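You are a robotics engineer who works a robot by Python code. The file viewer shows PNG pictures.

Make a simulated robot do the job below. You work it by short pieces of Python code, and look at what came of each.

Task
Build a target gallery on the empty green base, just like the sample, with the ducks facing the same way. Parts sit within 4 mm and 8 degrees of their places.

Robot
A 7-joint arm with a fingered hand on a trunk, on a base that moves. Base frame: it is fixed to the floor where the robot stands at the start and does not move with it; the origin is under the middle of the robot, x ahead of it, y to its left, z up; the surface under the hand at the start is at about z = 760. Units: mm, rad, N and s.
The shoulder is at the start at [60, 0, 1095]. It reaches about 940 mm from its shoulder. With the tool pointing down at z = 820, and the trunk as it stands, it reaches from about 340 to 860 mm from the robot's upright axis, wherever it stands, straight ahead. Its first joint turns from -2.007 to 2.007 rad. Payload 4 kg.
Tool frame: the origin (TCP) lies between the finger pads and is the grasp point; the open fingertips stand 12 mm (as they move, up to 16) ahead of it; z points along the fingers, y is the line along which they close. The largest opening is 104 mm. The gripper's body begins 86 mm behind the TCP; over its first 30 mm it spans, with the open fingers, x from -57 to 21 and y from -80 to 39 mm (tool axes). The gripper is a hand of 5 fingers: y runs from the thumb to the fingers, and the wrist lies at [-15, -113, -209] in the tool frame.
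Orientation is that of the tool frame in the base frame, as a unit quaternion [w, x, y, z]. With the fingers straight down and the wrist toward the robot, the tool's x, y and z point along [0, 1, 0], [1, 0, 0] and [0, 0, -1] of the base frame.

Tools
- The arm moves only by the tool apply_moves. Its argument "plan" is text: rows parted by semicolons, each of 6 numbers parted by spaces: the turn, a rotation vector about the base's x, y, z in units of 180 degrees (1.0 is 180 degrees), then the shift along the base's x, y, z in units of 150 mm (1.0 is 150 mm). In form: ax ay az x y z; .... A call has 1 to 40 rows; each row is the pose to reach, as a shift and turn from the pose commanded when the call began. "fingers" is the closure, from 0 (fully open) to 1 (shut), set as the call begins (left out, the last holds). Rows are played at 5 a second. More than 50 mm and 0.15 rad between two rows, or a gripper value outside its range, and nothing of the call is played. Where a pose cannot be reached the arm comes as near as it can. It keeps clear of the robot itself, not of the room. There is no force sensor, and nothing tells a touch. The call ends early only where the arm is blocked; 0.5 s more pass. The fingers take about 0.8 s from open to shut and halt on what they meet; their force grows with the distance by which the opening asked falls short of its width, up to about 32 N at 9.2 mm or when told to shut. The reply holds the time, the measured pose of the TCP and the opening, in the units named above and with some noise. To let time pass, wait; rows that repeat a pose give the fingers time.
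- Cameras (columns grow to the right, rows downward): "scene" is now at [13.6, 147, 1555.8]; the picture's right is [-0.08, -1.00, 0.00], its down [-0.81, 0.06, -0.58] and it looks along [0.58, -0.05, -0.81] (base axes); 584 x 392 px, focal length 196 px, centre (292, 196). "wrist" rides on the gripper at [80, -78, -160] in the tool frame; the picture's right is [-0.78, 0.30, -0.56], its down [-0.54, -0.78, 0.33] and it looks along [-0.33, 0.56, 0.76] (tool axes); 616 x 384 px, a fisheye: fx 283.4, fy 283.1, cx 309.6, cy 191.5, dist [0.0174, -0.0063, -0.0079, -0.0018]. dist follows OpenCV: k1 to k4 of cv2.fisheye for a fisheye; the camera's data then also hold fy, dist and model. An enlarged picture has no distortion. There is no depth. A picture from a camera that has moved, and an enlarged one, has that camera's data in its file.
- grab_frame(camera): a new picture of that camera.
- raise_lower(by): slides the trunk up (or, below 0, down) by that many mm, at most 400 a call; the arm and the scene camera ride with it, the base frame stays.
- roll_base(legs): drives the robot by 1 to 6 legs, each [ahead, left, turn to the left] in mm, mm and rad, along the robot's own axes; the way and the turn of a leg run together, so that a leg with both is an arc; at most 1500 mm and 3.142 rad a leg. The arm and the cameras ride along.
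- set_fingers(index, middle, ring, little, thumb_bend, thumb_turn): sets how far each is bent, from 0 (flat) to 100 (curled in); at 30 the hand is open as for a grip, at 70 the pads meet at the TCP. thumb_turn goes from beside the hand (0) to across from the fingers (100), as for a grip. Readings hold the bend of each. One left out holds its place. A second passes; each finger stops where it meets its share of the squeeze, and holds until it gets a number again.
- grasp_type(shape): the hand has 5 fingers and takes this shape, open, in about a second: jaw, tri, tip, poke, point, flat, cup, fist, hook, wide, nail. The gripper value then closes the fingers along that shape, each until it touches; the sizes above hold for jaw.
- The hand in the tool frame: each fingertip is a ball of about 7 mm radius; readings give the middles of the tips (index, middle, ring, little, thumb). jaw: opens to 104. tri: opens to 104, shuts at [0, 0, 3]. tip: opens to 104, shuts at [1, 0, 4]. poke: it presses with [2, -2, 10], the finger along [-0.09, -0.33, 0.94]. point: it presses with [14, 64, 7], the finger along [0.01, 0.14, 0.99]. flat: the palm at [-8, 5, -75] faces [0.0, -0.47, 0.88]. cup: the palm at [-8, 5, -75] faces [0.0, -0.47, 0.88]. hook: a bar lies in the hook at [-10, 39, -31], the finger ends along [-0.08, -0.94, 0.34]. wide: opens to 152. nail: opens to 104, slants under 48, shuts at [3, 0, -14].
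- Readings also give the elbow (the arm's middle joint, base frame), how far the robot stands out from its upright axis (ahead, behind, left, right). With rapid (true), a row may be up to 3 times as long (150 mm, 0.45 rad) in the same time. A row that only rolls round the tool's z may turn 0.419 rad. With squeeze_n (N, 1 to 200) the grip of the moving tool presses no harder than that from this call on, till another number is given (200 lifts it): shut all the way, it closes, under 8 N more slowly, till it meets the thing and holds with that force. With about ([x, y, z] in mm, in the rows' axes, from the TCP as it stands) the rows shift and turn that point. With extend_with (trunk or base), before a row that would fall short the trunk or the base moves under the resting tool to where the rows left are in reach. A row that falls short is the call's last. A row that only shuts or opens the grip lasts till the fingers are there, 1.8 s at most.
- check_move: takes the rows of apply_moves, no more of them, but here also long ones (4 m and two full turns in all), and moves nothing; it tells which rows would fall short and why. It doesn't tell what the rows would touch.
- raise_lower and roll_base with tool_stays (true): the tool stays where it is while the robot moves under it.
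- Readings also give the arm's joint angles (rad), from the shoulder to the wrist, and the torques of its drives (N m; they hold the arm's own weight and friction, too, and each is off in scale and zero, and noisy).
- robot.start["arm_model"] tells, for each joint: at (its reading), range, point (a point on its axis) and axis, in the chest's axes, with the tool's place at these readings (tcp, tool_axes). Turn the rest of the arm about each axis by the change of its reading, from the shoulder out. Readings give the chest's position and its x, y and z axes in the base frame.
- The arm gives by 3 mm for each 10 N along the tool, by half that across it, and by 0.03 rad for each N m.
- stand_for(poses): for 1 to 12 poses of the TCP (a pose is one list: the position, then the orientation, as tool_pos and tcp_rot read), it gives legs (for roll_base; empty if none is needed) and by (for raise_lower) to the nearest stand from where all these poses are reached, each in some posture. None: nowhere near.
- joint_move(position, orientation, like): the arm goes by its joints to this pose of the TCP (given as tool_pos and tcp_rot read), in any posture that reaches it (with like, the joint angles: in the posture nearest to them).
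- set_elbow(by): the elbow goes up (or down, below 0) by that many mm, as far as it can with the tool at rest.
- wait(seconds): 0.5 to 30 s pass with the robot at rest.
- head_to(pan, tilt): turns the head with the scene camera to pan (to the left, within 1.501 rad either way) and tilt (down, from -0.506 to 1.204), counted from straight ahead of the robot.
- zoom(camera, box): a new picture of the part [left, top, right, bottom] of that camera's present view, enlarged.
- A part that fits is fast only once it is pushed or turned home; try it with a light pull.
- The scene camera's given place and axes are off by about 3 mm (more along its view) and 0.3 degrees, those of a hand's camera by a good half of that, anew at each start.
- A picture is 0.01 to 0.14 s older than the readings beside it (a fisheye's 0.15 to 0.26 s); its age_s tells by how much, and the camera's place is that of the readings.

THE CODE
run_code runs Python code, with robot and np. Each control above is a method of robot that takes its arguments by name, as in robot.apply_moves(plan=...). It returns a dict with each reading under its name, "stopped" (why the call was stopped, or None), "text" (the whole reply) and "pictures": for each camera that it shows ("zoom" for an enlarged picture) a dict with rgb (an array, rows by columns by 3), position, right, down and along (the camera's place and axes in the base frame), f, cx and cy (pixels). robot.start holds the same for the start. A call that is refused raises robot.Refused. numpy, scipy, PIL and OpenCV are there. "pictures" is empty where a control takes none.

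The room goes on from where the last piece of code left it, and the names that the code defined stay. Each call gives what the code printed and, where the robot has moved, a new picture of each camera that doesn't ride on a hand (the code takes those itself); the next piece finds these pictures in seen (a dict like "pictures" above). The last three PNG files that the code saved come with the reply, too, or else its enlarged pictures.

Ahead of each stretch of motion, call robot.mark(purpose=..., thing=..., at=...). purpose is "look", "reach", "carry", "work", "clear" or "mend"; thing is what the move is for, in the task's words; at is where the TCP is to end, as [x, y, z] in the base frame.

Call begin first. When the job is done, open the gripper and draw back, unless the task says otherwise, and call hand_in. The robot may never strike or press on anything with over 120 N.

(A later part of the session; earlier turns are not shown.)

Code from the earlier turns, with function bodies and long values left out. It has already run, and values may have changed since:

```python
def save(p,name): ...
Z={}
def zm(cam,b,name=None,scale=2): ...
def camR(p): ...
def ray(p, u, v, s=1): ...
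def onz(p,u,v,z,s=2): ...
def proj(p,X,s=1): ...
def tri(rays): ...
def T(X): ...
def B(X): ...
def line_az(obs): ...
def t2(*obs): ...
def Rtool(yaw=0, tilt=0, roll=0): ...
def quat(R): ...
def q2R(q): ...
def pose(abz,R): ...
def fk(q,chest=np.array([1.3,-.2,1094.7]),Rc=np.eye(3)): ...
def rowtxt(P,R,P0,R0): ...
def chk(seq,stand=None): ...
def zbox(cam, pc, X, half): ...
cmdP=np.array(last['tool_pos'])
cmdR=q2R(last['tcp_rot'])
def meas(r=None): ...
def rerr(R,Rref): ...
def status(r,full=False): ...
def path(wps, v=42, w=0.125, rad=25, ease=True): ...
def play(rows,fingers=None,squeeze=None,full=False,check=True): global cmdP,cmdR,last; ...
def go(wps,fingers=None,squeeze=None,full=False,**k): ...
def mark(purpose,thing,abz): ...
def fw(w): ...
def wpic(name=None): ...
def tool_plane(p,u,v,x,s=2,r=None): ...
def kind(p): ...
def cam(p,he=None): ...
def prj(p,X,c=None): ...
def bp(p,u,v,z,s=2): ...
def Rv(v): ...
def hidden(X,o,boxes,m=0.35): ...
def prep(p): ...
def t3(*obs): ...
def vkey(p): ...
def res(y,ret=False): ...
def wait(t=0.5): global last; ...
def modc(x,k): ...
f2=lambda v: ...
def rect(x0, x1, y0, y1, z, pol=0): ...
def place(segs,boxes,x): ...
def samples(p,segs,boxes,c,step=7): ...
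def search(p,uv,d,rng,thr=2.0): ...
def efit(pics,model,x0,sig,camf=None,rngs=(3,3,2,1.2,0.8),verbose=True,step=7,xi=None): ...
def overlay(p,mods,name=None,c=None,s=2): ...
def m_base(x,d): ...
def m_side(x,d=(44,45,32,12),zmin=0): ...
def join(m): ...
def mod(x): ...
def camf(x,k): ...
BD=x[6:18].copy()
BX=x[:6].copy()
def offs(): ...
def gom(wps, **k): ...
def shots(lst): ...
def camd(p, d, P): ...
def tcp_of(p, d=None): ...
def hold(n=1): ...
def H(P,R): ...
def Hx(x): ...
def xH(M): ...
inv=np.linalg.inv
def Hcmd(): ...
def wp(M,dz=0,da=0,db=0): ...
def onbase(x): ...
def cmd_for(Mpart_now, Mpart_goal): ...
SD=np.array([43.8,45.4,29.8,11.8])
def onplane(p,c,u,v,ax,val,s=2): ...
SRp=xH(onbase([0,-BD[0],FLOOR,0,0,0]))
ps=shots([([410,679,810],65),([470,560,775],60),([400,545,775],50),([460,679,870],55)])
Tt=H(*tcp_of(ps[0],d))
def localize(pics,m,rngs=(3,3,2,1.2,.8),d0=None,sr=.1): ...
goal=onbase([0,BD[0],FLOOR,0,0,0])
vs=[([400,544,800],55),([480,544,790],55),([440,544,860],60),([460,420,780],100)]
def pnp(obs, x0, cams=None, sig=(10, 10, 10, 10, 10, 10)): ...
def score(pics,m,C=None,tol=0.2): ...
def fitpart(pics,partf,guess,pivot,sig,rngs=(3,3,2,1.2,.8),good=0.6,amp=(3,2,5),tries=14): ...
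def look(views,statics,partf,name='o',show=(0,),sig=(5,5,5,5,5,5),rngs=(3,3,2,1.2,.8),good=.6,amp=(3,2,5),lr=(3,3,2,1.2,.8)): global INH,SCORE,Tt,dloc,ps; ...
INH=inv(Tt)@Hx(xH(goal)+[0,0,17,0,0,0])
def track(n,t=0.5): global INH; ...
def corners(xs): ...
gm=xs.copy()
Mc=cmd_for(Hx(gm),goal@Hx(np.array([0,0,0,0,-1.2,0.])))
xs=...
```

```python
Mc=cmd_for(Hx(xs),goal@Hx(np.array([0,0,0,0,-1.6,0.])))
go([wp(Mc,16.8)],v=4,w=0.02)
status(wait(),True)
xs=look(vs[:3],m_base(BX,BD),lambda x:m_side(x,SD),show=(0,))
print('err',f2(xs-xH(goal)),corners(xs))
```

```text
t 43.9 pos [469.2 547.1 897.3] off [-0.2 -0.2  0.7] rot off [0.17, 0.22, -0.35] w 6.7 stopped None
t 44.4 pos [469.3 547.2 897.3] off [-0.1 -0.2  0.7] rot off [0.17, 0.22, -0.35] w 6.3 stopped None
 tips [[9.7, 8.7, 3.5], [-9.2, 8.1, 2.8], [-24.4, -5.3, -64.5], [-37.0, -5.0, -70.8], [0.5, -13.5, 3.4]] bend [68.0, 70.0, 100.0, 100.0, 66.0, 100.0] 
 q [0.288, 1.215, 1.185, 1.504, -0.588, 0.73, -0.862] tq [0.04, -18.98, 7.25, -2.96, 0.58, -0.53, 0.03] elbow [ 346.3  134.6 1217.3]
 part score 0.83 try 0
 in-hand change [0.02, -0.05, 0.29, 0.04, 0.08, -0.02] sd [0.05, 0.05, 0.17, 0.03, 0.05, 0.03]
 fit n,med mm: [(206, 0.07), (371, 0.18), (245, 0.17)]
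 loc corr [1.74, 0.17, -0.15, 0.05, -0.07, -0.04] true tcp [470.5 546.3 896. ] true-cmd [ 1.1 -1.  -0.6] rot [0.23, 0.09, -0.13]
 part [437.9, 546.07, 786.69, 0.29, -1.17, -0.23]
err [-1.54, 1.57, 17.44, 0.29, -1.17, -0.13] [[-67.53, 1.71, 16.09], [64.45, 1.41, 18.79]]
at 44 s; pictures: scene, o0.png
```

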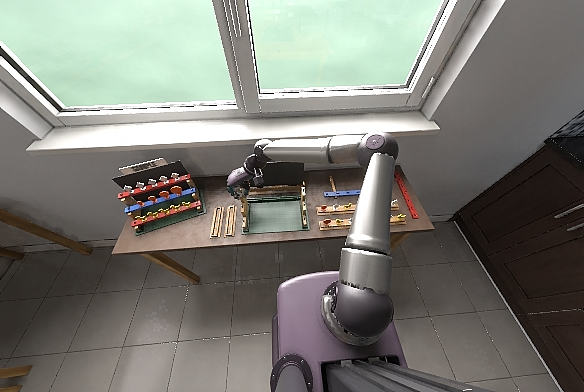

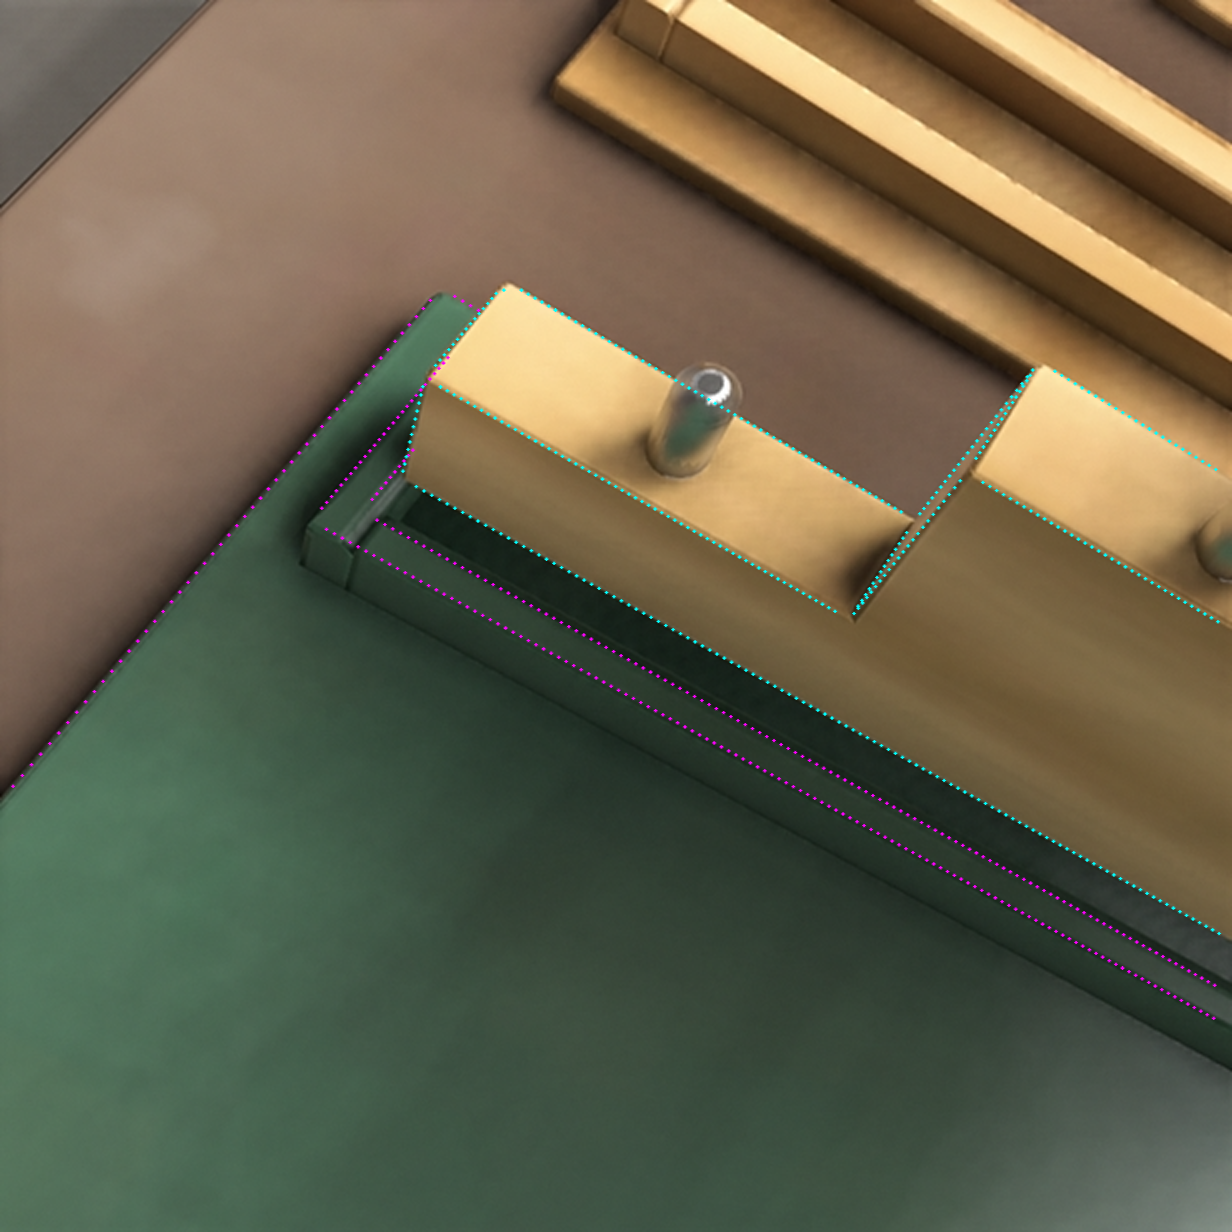

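```python
Mc=cmd_for(Hx(xs),goal@Hx(np.array([0,0,0,0,-0.8,0.])))
go([wp(Mc,15.5),wp(Mc,7)],v=5,w=0.02,rad=1.5)
status(wait(),True)
xs=look(vs[:3],m_base(BX,BD),lambda x:m_side(x,SD,9),show=(0,))
print('err',f2(xs-xH(goal)),corners(xs))
```

```text
t 45.6 pos [471.6 545.4 886.8] off [-0.  -1.   0.9] rot off [-0.12, -0.15, -0.35] w 6.1 stopped None
t 46.1 pos [471.7 545.3 886.8] off [ 0.  -1.1  0.9] rot off [-0.12, -0.15, -0.35] w 6.1 stopped None
 tips [[9.7, 8.7, 3.5], [-9.2, 8.1, 2.8], [-24.4, -5.3, -64.5], [-37.0, -5.0, -70.8], [-0.3, -13.8, 3.1]] bend [68.0, 70.0, 100.0, 100.0, 67.0, 100.0] 
 q [0.278, 1.229, 1.168, 1.492, -0.595, 0.726, -0.867] tq [0.19, -19.46, 7.41, -2.92, 0.59, -0.53, 0.05] elbow [ 345.8  139.6 1210.5]
 part score 0.78 try 0
 in-hand change [-0.69, 0.5, -0.17, 0.47, 0.45, 0.51] sd [0.06, 0.06, 0.21, 0.07, 0.06, 0.05]
 fit n,med mm: [(247, 0.05), (375, 0.15), (254, 0.1)]
 loc corr [0.13, -0.14, -1.87, -0.1, -0.08, 0.04] true tcp [473.1 545.1 885.7] true-cmd [ 1.5 -1.3 -0.2] rot [0.03, -0.19, -0.27]
 part [439.68, 544.44, 776.33, 0.28, -0.63, 0.27]
err [0.24, -0.07, 7.08, 0.28, -0.63, 0.38] [[-65.76, -0.5, 6.35], [66.23, 0.37, 7.81]]
at 46 s; pictures: scene, o0.png
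```

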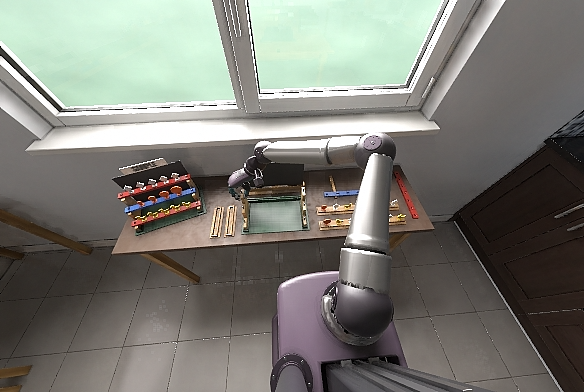

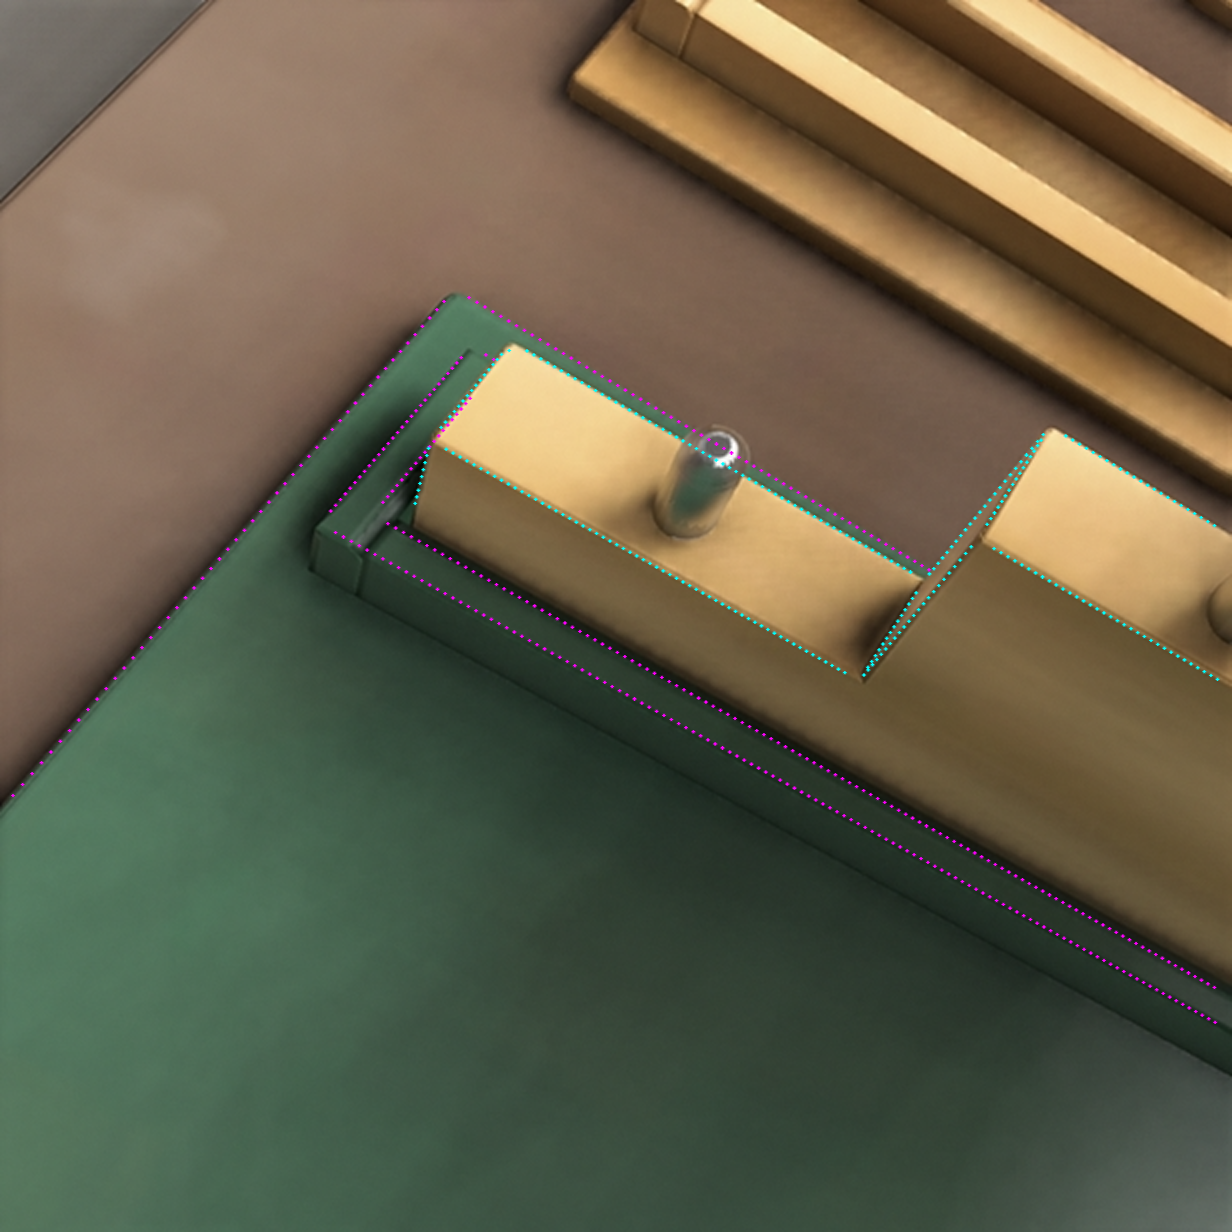

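```python
go([wp(Hcmd(),-8.3)],v=5)
mark('clear','second stepped side',T(cmdP)+[0,0,55])
play(hold(1),fingers=fw(24))
status(wait(),True)
ps=shots(vs);SLp=xH(goal)
dloc=localize(ps,(m_base(BX,BD)[0],m_base(BX,BD)[1]+m_side(SLp,SD)[1]));P,R=tcp_of(ps[0])
x_,sd=efit(ps,lambda x:m_side(x,SD,15),SLp,[2]*6,lambda x,k:camd(ps[k],dloc,P));print('left side err',f2(x_-SLp));SLp=x_
W=wpic('wf')
zm('wrist',zbox('wrist',W,[664,900,1020],60),'sill2')
zm('scene',zbox('scene',seen['scene'],[480,416,830],48),'g2')
```

```text
t 47.2 pos [470.8 547.2 878.1] off [-0.8  0.8  0.5] rot off [0.02, -0.24, -0.35] w 6.1 stopped None
t 48.6 pos [470.4 547.  877.8] off [-1.2  0.6  0.2] rot off [0.02, -0.24, -0.35] w 25.4 stopped None
t 49.1 pos [470.5 547.1 877.8] off [-1.1  0.7  0.2] rot off [0.02, -0.24, -0.35] w 25.4 stopped None
 tips [[8.7, 19.3, 4.3], [-9.1, 18.7, 3.8], [-25.7, -6.9, -56.4], [-36.9, -8.9, -62.1], [0.6, -20.8, 2.4]] bend [61.0, 61.0, 95.0, 96.0, 60.0, 100.0] 
 q [0.274, 1.241, 1.157, 1.494, -0.6, 0.712, -0.873] tq [0.16, -18.98, 6.98, -2.71, 0.5, -0.48, 0.04] elbow [ 351.1  133.2 1207.2]
 fit n,med mm: [(253, 0.07), (336, 0.13), (207, 0.09), (489, 0.13)]
 loc corr [0.55, 0.05, -1.29, -0.13, -0.04, -0.11] true tcp [472.9 545.1 877.1] true-cmd [ 1.2 -1.3 -0.5] rot [-0.09, -0.11, -0.35]
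 fit n,med mm: [(162, 0.03), (235, 0.05), (253, 0.04), (42, 0.19)]
left side err [-0.67, -0.1, -0.56, 0.21, -0.16, 0.22]
at 49 s; pictures: scene, wf.png, sill2.png, g2.png
```

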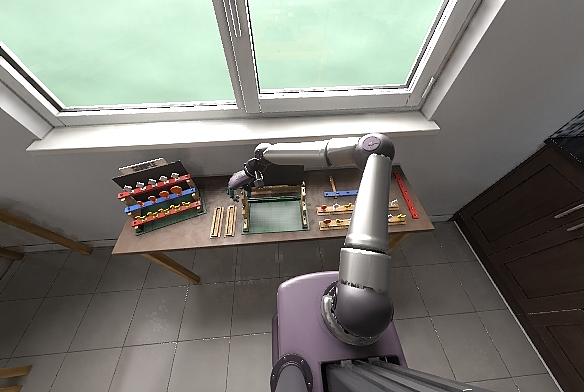

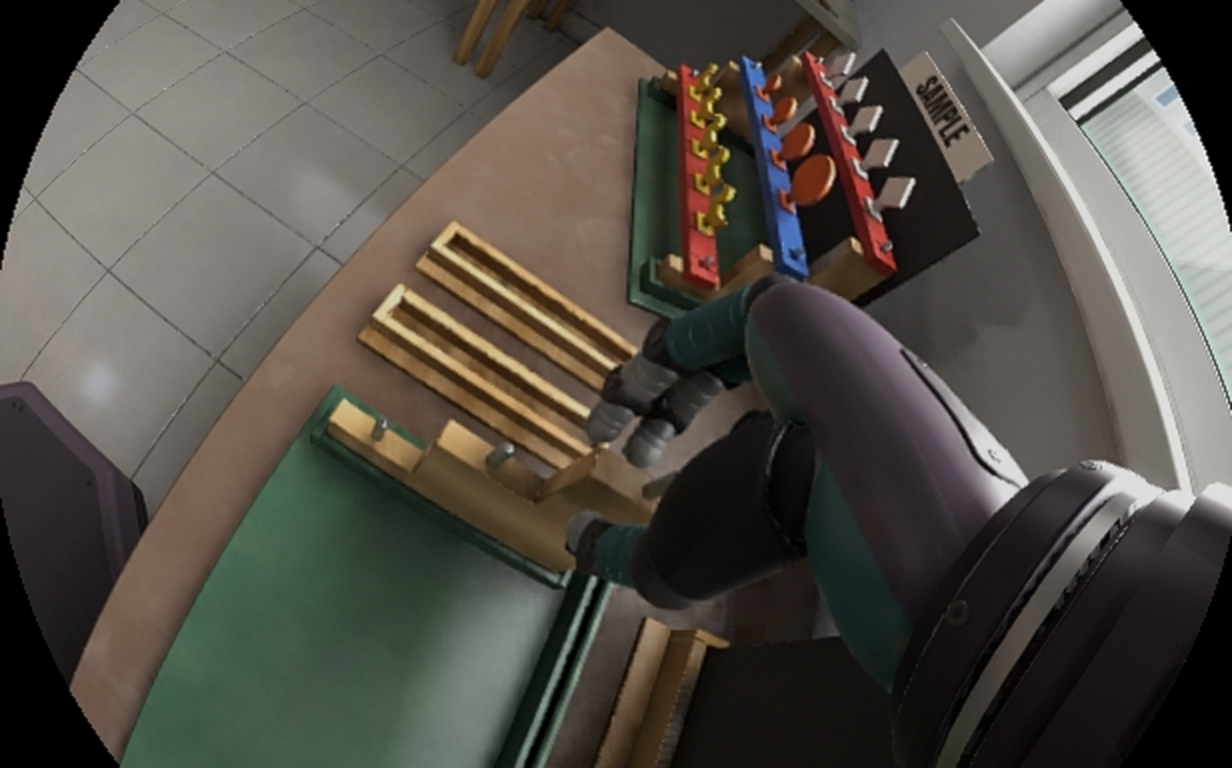

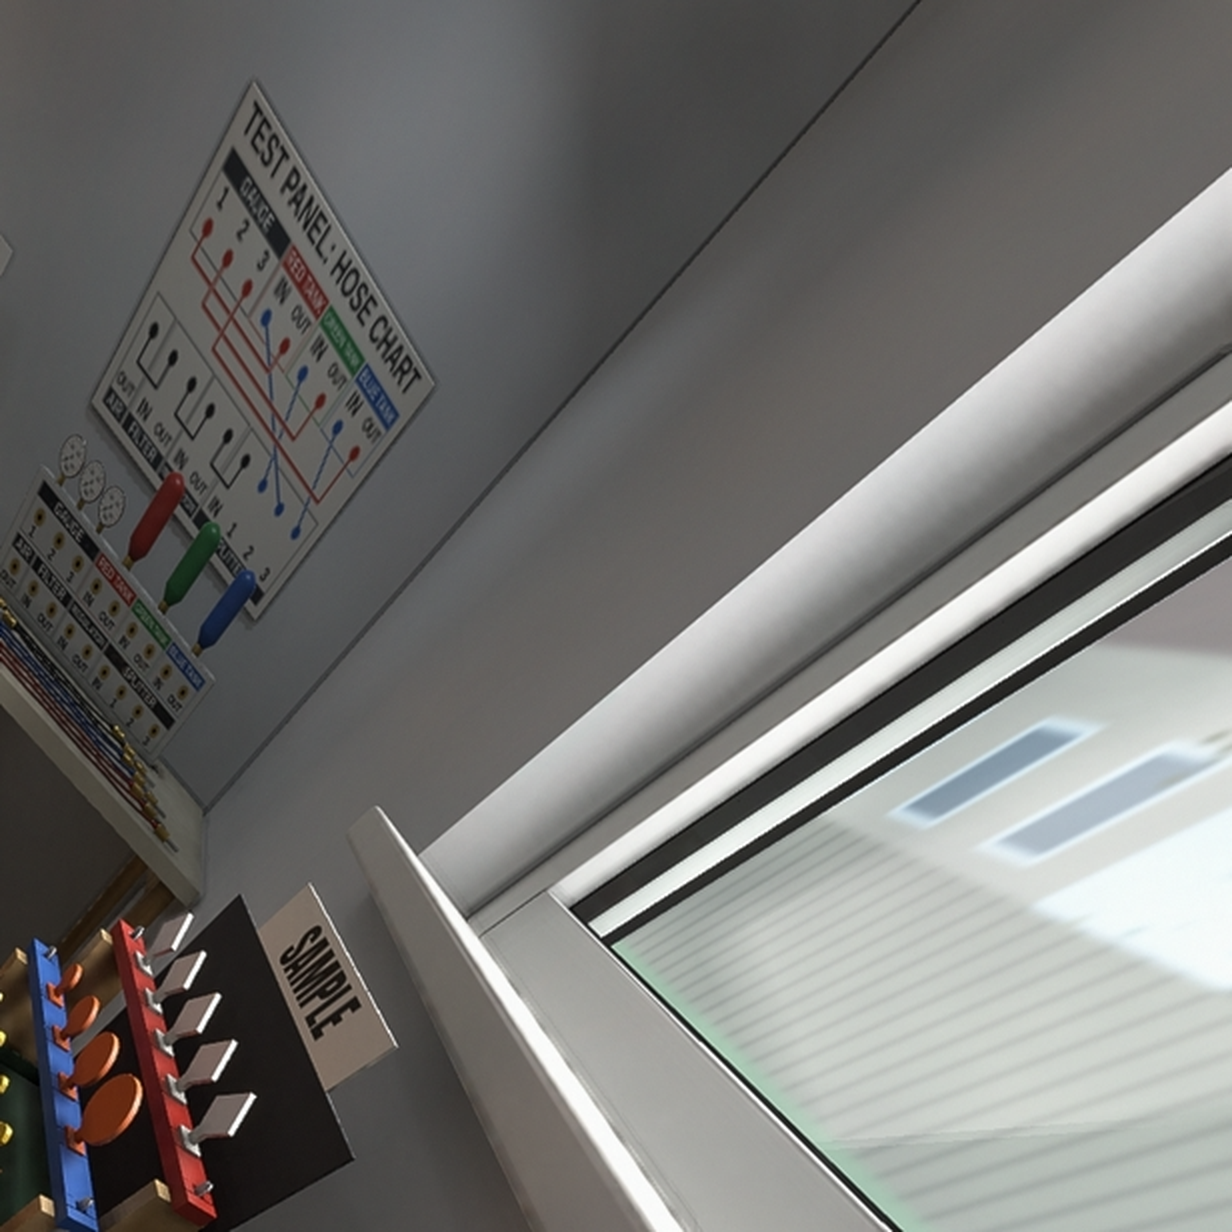

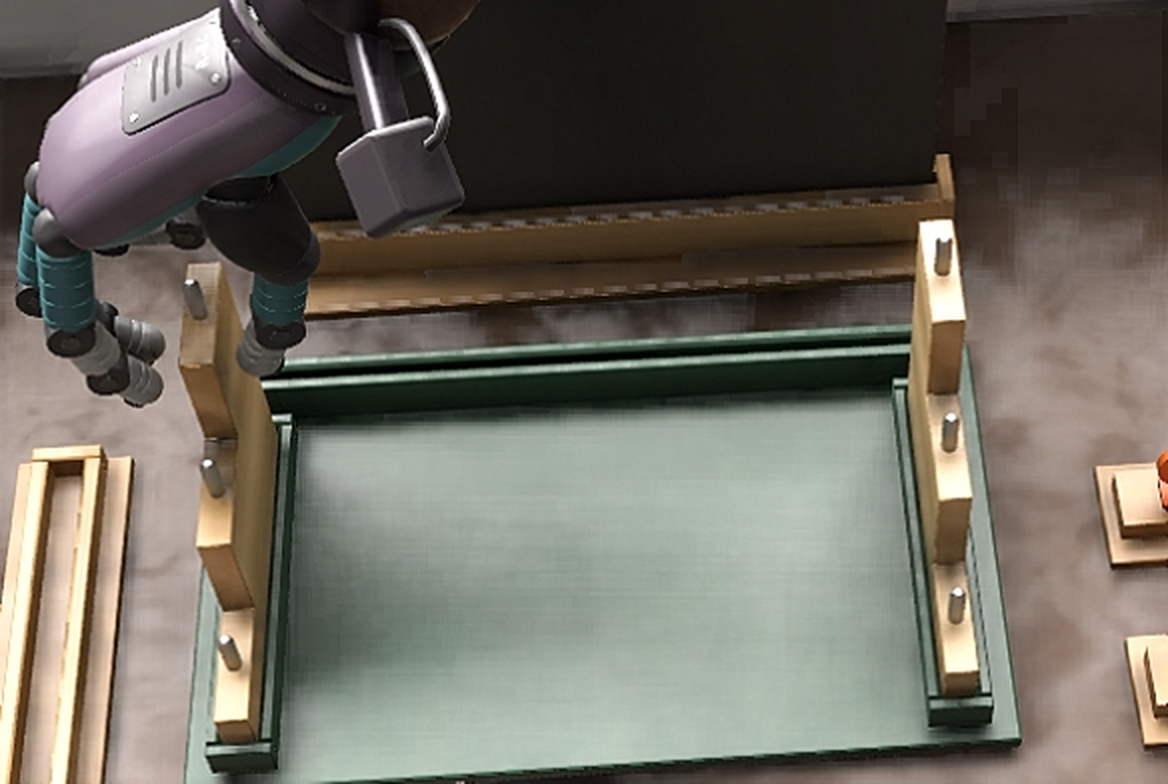

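```python
def line_az2(obs):
    A=[];bb=[]
    for n,u,v in obs:
        p=Z[n];R,o=cam(p);d=R@np.array([(u/2-p['cx'])/p['f'],(v/2-p['cy'])/p['f'],1])
        nn=np.array([d[2],-d[0]]);nn/=np.linalg.norm(nn);A.append(nn);bb.append(nn@o[[0,2]])
    x=np.linalg.lstsq(np.array(A),np.array(bb),rcond=None)[0];return x,np.array(A)@x-bb
print('sill top',line_az2([('s7',0,358),('s7',660,468),('w1',255,0),('w1',1030,990),('sill2',660,1232),('sill2',520,1020)]))
print('sill low',line_az2([('s7',0,400),('s7',640,507),('w1',143,0),('w1',955,1020),('sill2',545,1232),('sill2',440,1020)]))
def tool_plane2(p,u,v,x,Tt):
    R,o=cam(p);d=R@np.array([(u/2-p['cx'])/p['f'],(v/2-p['cy'])/p['f'],1]);Mi=inv(Tt);o=Mi[:3,:3]@o+Mi[:3,3];d=Mi[:3,:3]@d
    return o+d*(x-o[0])/d[0]
Tt=H(*tcp_of(ps[0],dloc))
zm('scene',zbox('scene',seen['scene'],[473,540,920],24),'hand1')
for n,q,x in [('thumb tip',(259,356),.6),('IP back',(305,332),0),('back2',(309,287),0),('MCP back',(320,250),0),('base',(290,190),0),('idx tip',(141,383),8.7),('mid tip',(145,340),-9),('mid PIP back',(16,298),-9),('idx PIP back',(46,340),8.7)]:
    print(n,tool_plane2(Z['g2'],*q,x,Tt))
def m_wall(x,d=(130,190,1.5),zmin=0):
    w,h,t=d;S=rect(-t,t,-w,w,h)+[((s*t,y,zmin),(s*t,y,h)) for y in (-w,w) for s in (-1,1)]
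    if zmin==0: S+=rect(-t,t,-w,w,0)
    return place(S,[((-t,-w,0),(t,w,h))],x)
pw=[Z[n] for n in ('w2','w3','s3','C_sc')]
x_,sd=efit(pw,lambda x:m_wall(x[:6],x[6:],28),[599,405,766,0,0,0,130,190,1.5],[4,4,0,0,1.5,2,2,5,.4]);print(f2(x_),f2(sd))
overlay(pw[1],[m_wall(x_[:6],x_[6:],28)],'o0');overlay(pw[0],[m_wall(x_[:6],x_[6:],28)],'o1');WX=x_[:6];WD=x_[6:]
```

```text
sill top (array([ 662.3, 1032.2]), array([ 0.6, -0.3, -1.5,  1.2, -0.1,  0.1]))
sill low (array([ 662.5, 1005.8]), array([ 0.3,  0.6, -1.8,  1. ,  0.2, -0.2]))
thumb tip [  0.6 -18.5   2.6]
IP back [  0.  -35.7  -7.6]
back2 [  0.  -40.1 -30.9]
MCP back [  0.  -46.1 -49.1]
base [  0.  -40.4 -79. ]
idx tip [ 8.7 21.2  2.1]
mid tip [-9.  20.3  0.5]
mid PIP back [ -9.   58.  -26.8]
idx PIP back [  8.7  47.3 -24.6]
 fit n,med mm: [(141, 0.03), (129, 0.29), (187, 0.54), (65, 0.13)]
[601.64, 404.68, 766.0, 0.0, -1.94, 0.68, 129.91, 190.7, 1.2] [0.18, 0.11, 0.0, 0.0, 0.06, 0.03, 0.07, 0.18, 0.03]
at 49 s; pictures: hand1.png, o0.png, o1.png
```

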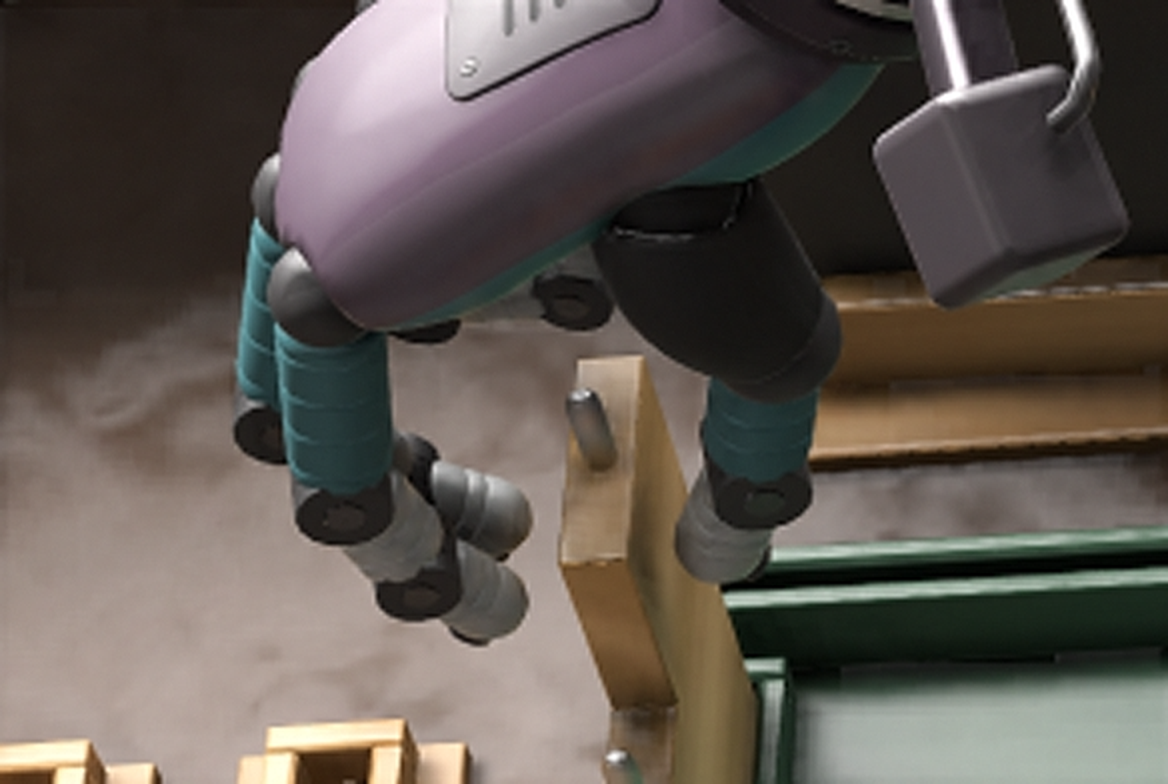

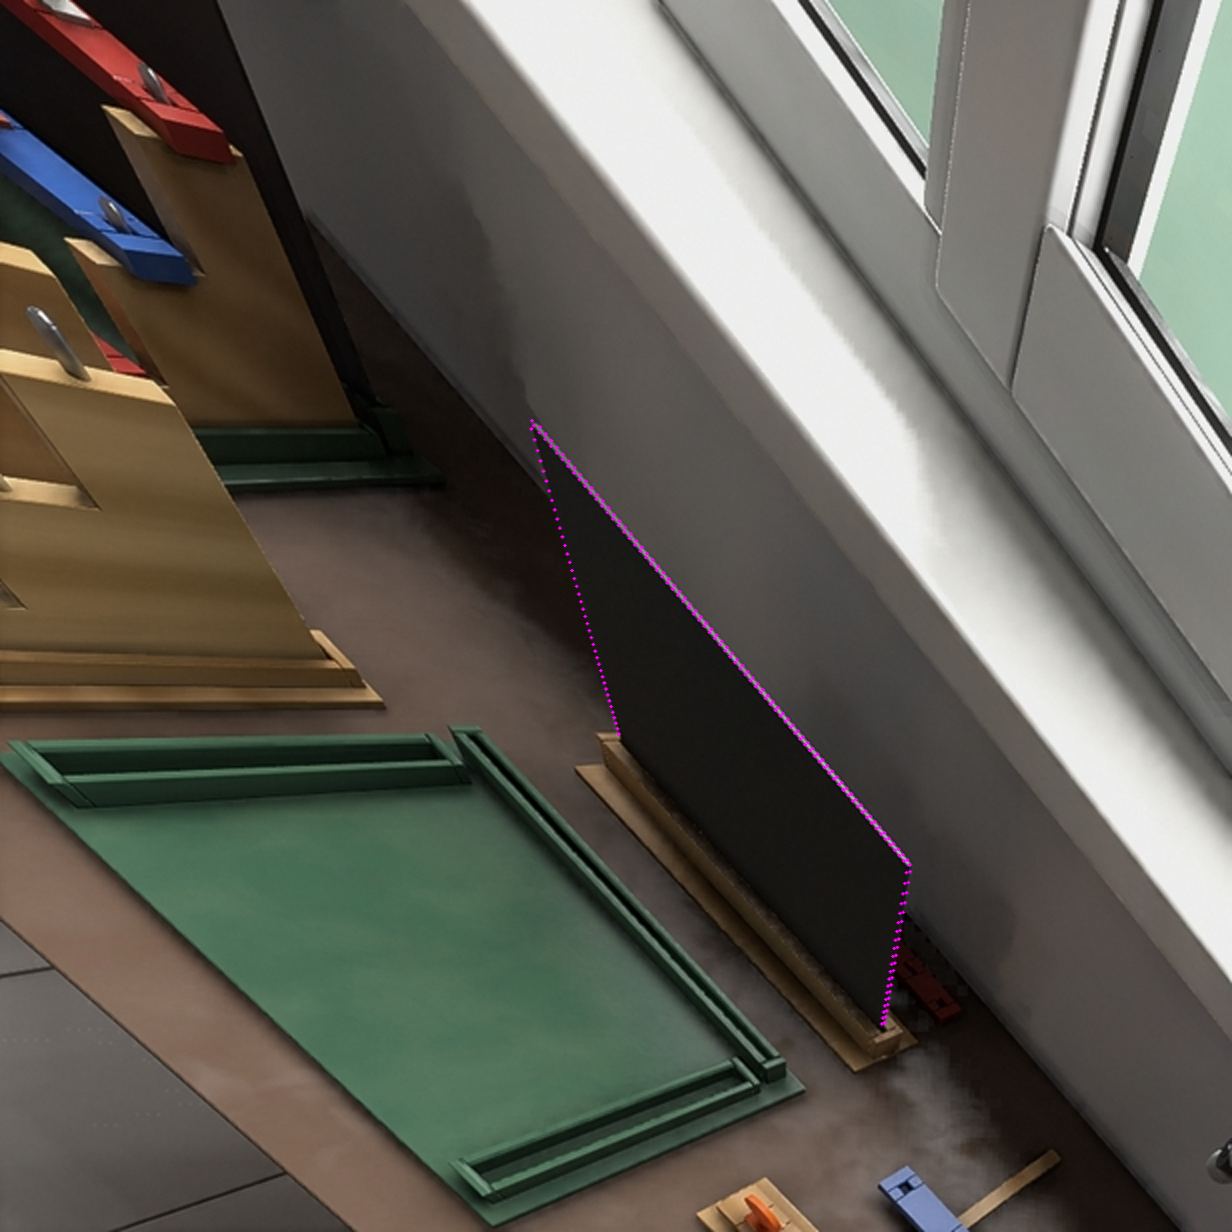

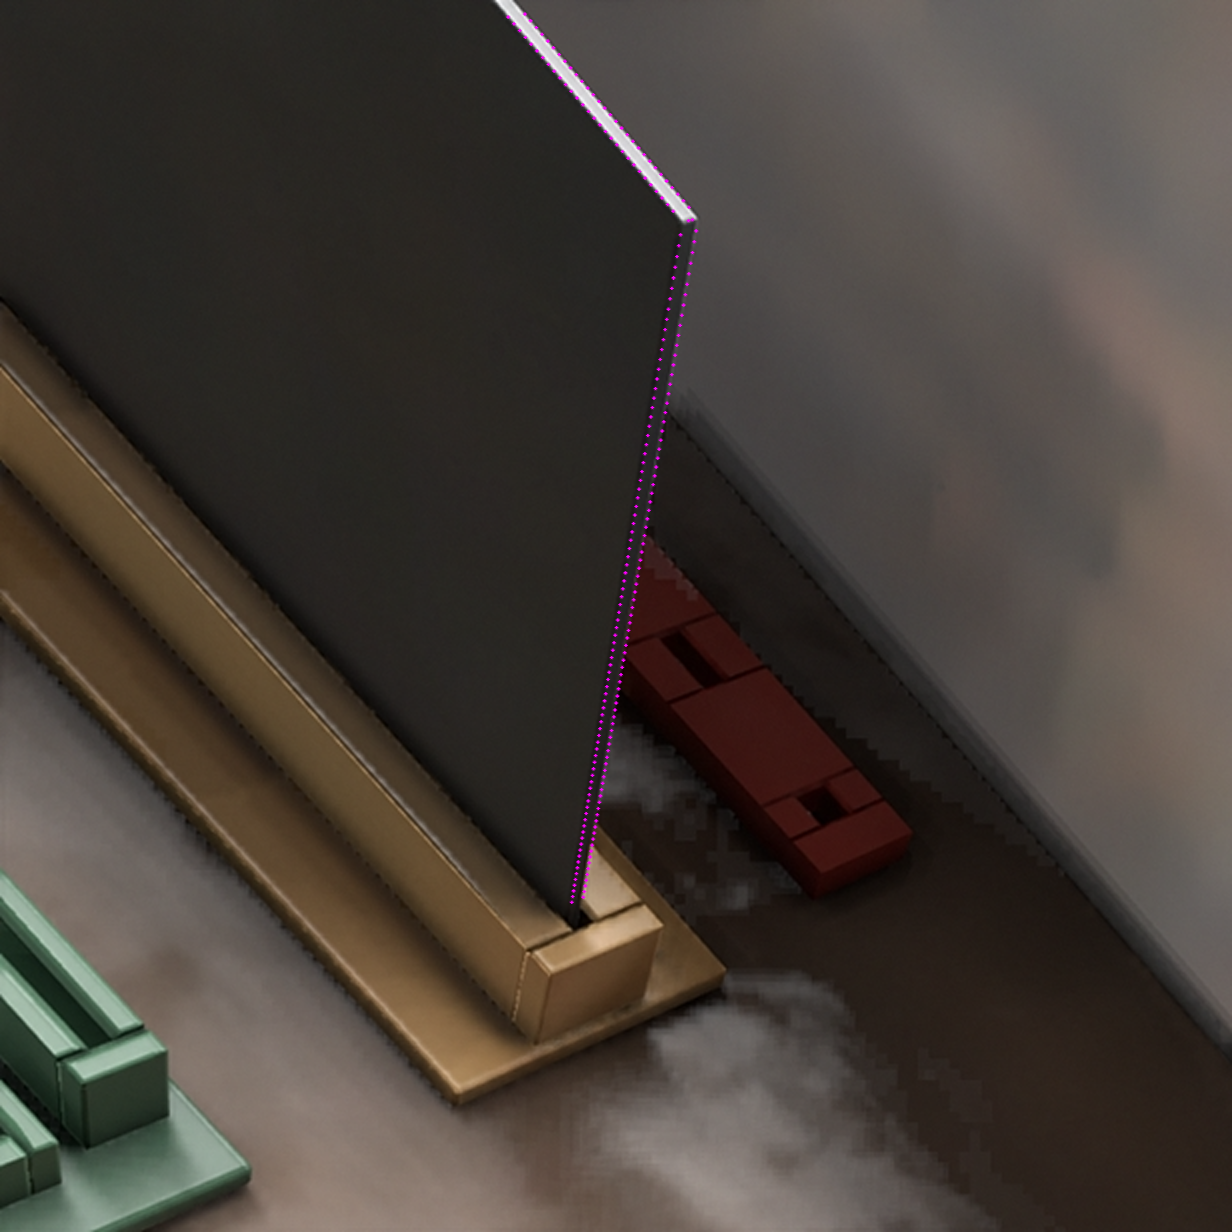

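```python
Rg=Rtool(0.7,-2)
tgt=np.array([594.8,404.7,943.5]);off0=np.array([1.2,-1.3,-.5])
mark('reach','back wall',tgt)
go([(T(cmdP)+[0,0,55],cmdR),([535,440,988],Rtool(15,-2)),(tgt-off0+[-4,0,34],Rg)],v=40,rad=25)
status(wait(),True)
W=wpic('wf')
vw=[([595,520,940],60),([600,520,790],50),([595,290,900],50),([520,480,785],70),([520,330,785],60)]
ps=shots(vw)
stat=join([m_base(BX,BD),m_side(SLp,SD,15),m_side(SRp,SD,15)])
wall=m_wall(WX,WD,28)
dloc=localize(ps,(stat[0],stat[1]+wall[1]));P,R=tcp_of(ps[0])
x_,sd=efit(ps,lambda x:m_wall(x,WD,28),WX,[2,2,2,.3,1,1],lambda x,k:camd(ps[k],dloc,P));print(f2(x_),f2(sd))
for k in (0,3): overlay(ps[k],[stat,m_wall(x_,WD,28)],'o%d'%k,camd(ps[k],dloc,P))
```

```text
t 53.0 pos [590.  404.1 977.8] off [ 0.4 -1.9 -0.2] rot off [0.06, 0.12, 0.05] w 25.4 stopped None
t 53.5 pos [589.9 404.4 977.8] off [ 0.3 -1.6 -0.2] rot off [-0.1, 0.09, 0.05] w 25.4 stopped None
 tips [[8.7, 19.3, 4.3], [-9.1, 18.7, 3.8], [-25.7, -6.9, -56.4], [-36.9, -8.9, -62.1], [0.6, -20.8, 2.4]] bend [61.0, 61.0, 95.0, 96.0, 60.0, 100.0] 
 q [-0.394, 0.555, -0.063, 1.653, -0.578, 0.335, 0.833] tq [-0.07, -17.31, -1.18, -6.96, -0.25, -0.61, 0.04] elbow [ 201.2  295.8 1395.8]
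 fit n,med mm: [(173, 0.26), (499, 0.15), (609, 0.19)]
 loc corr [1.59, 0.52, -1.03, 0.19, 0.11, -0.12] true tcp [590.9 404.2 976.2] true-cmd [ 1.3 -1.8 -1.8] rot [0.18, 0.1, 0.06]
 fit n,med mm: [(112, 0.05), (87, 0.07), (152, 0.09), (3, 0.35)]
[601.87, 404.82, 765.52, -0.01, -1.66, 0.44] [0.11, 0.08, 0.19, 0.05, 0.05, 0.03]
at 53 s; pictures: scene, wf.png, o0.png, o3.png
```

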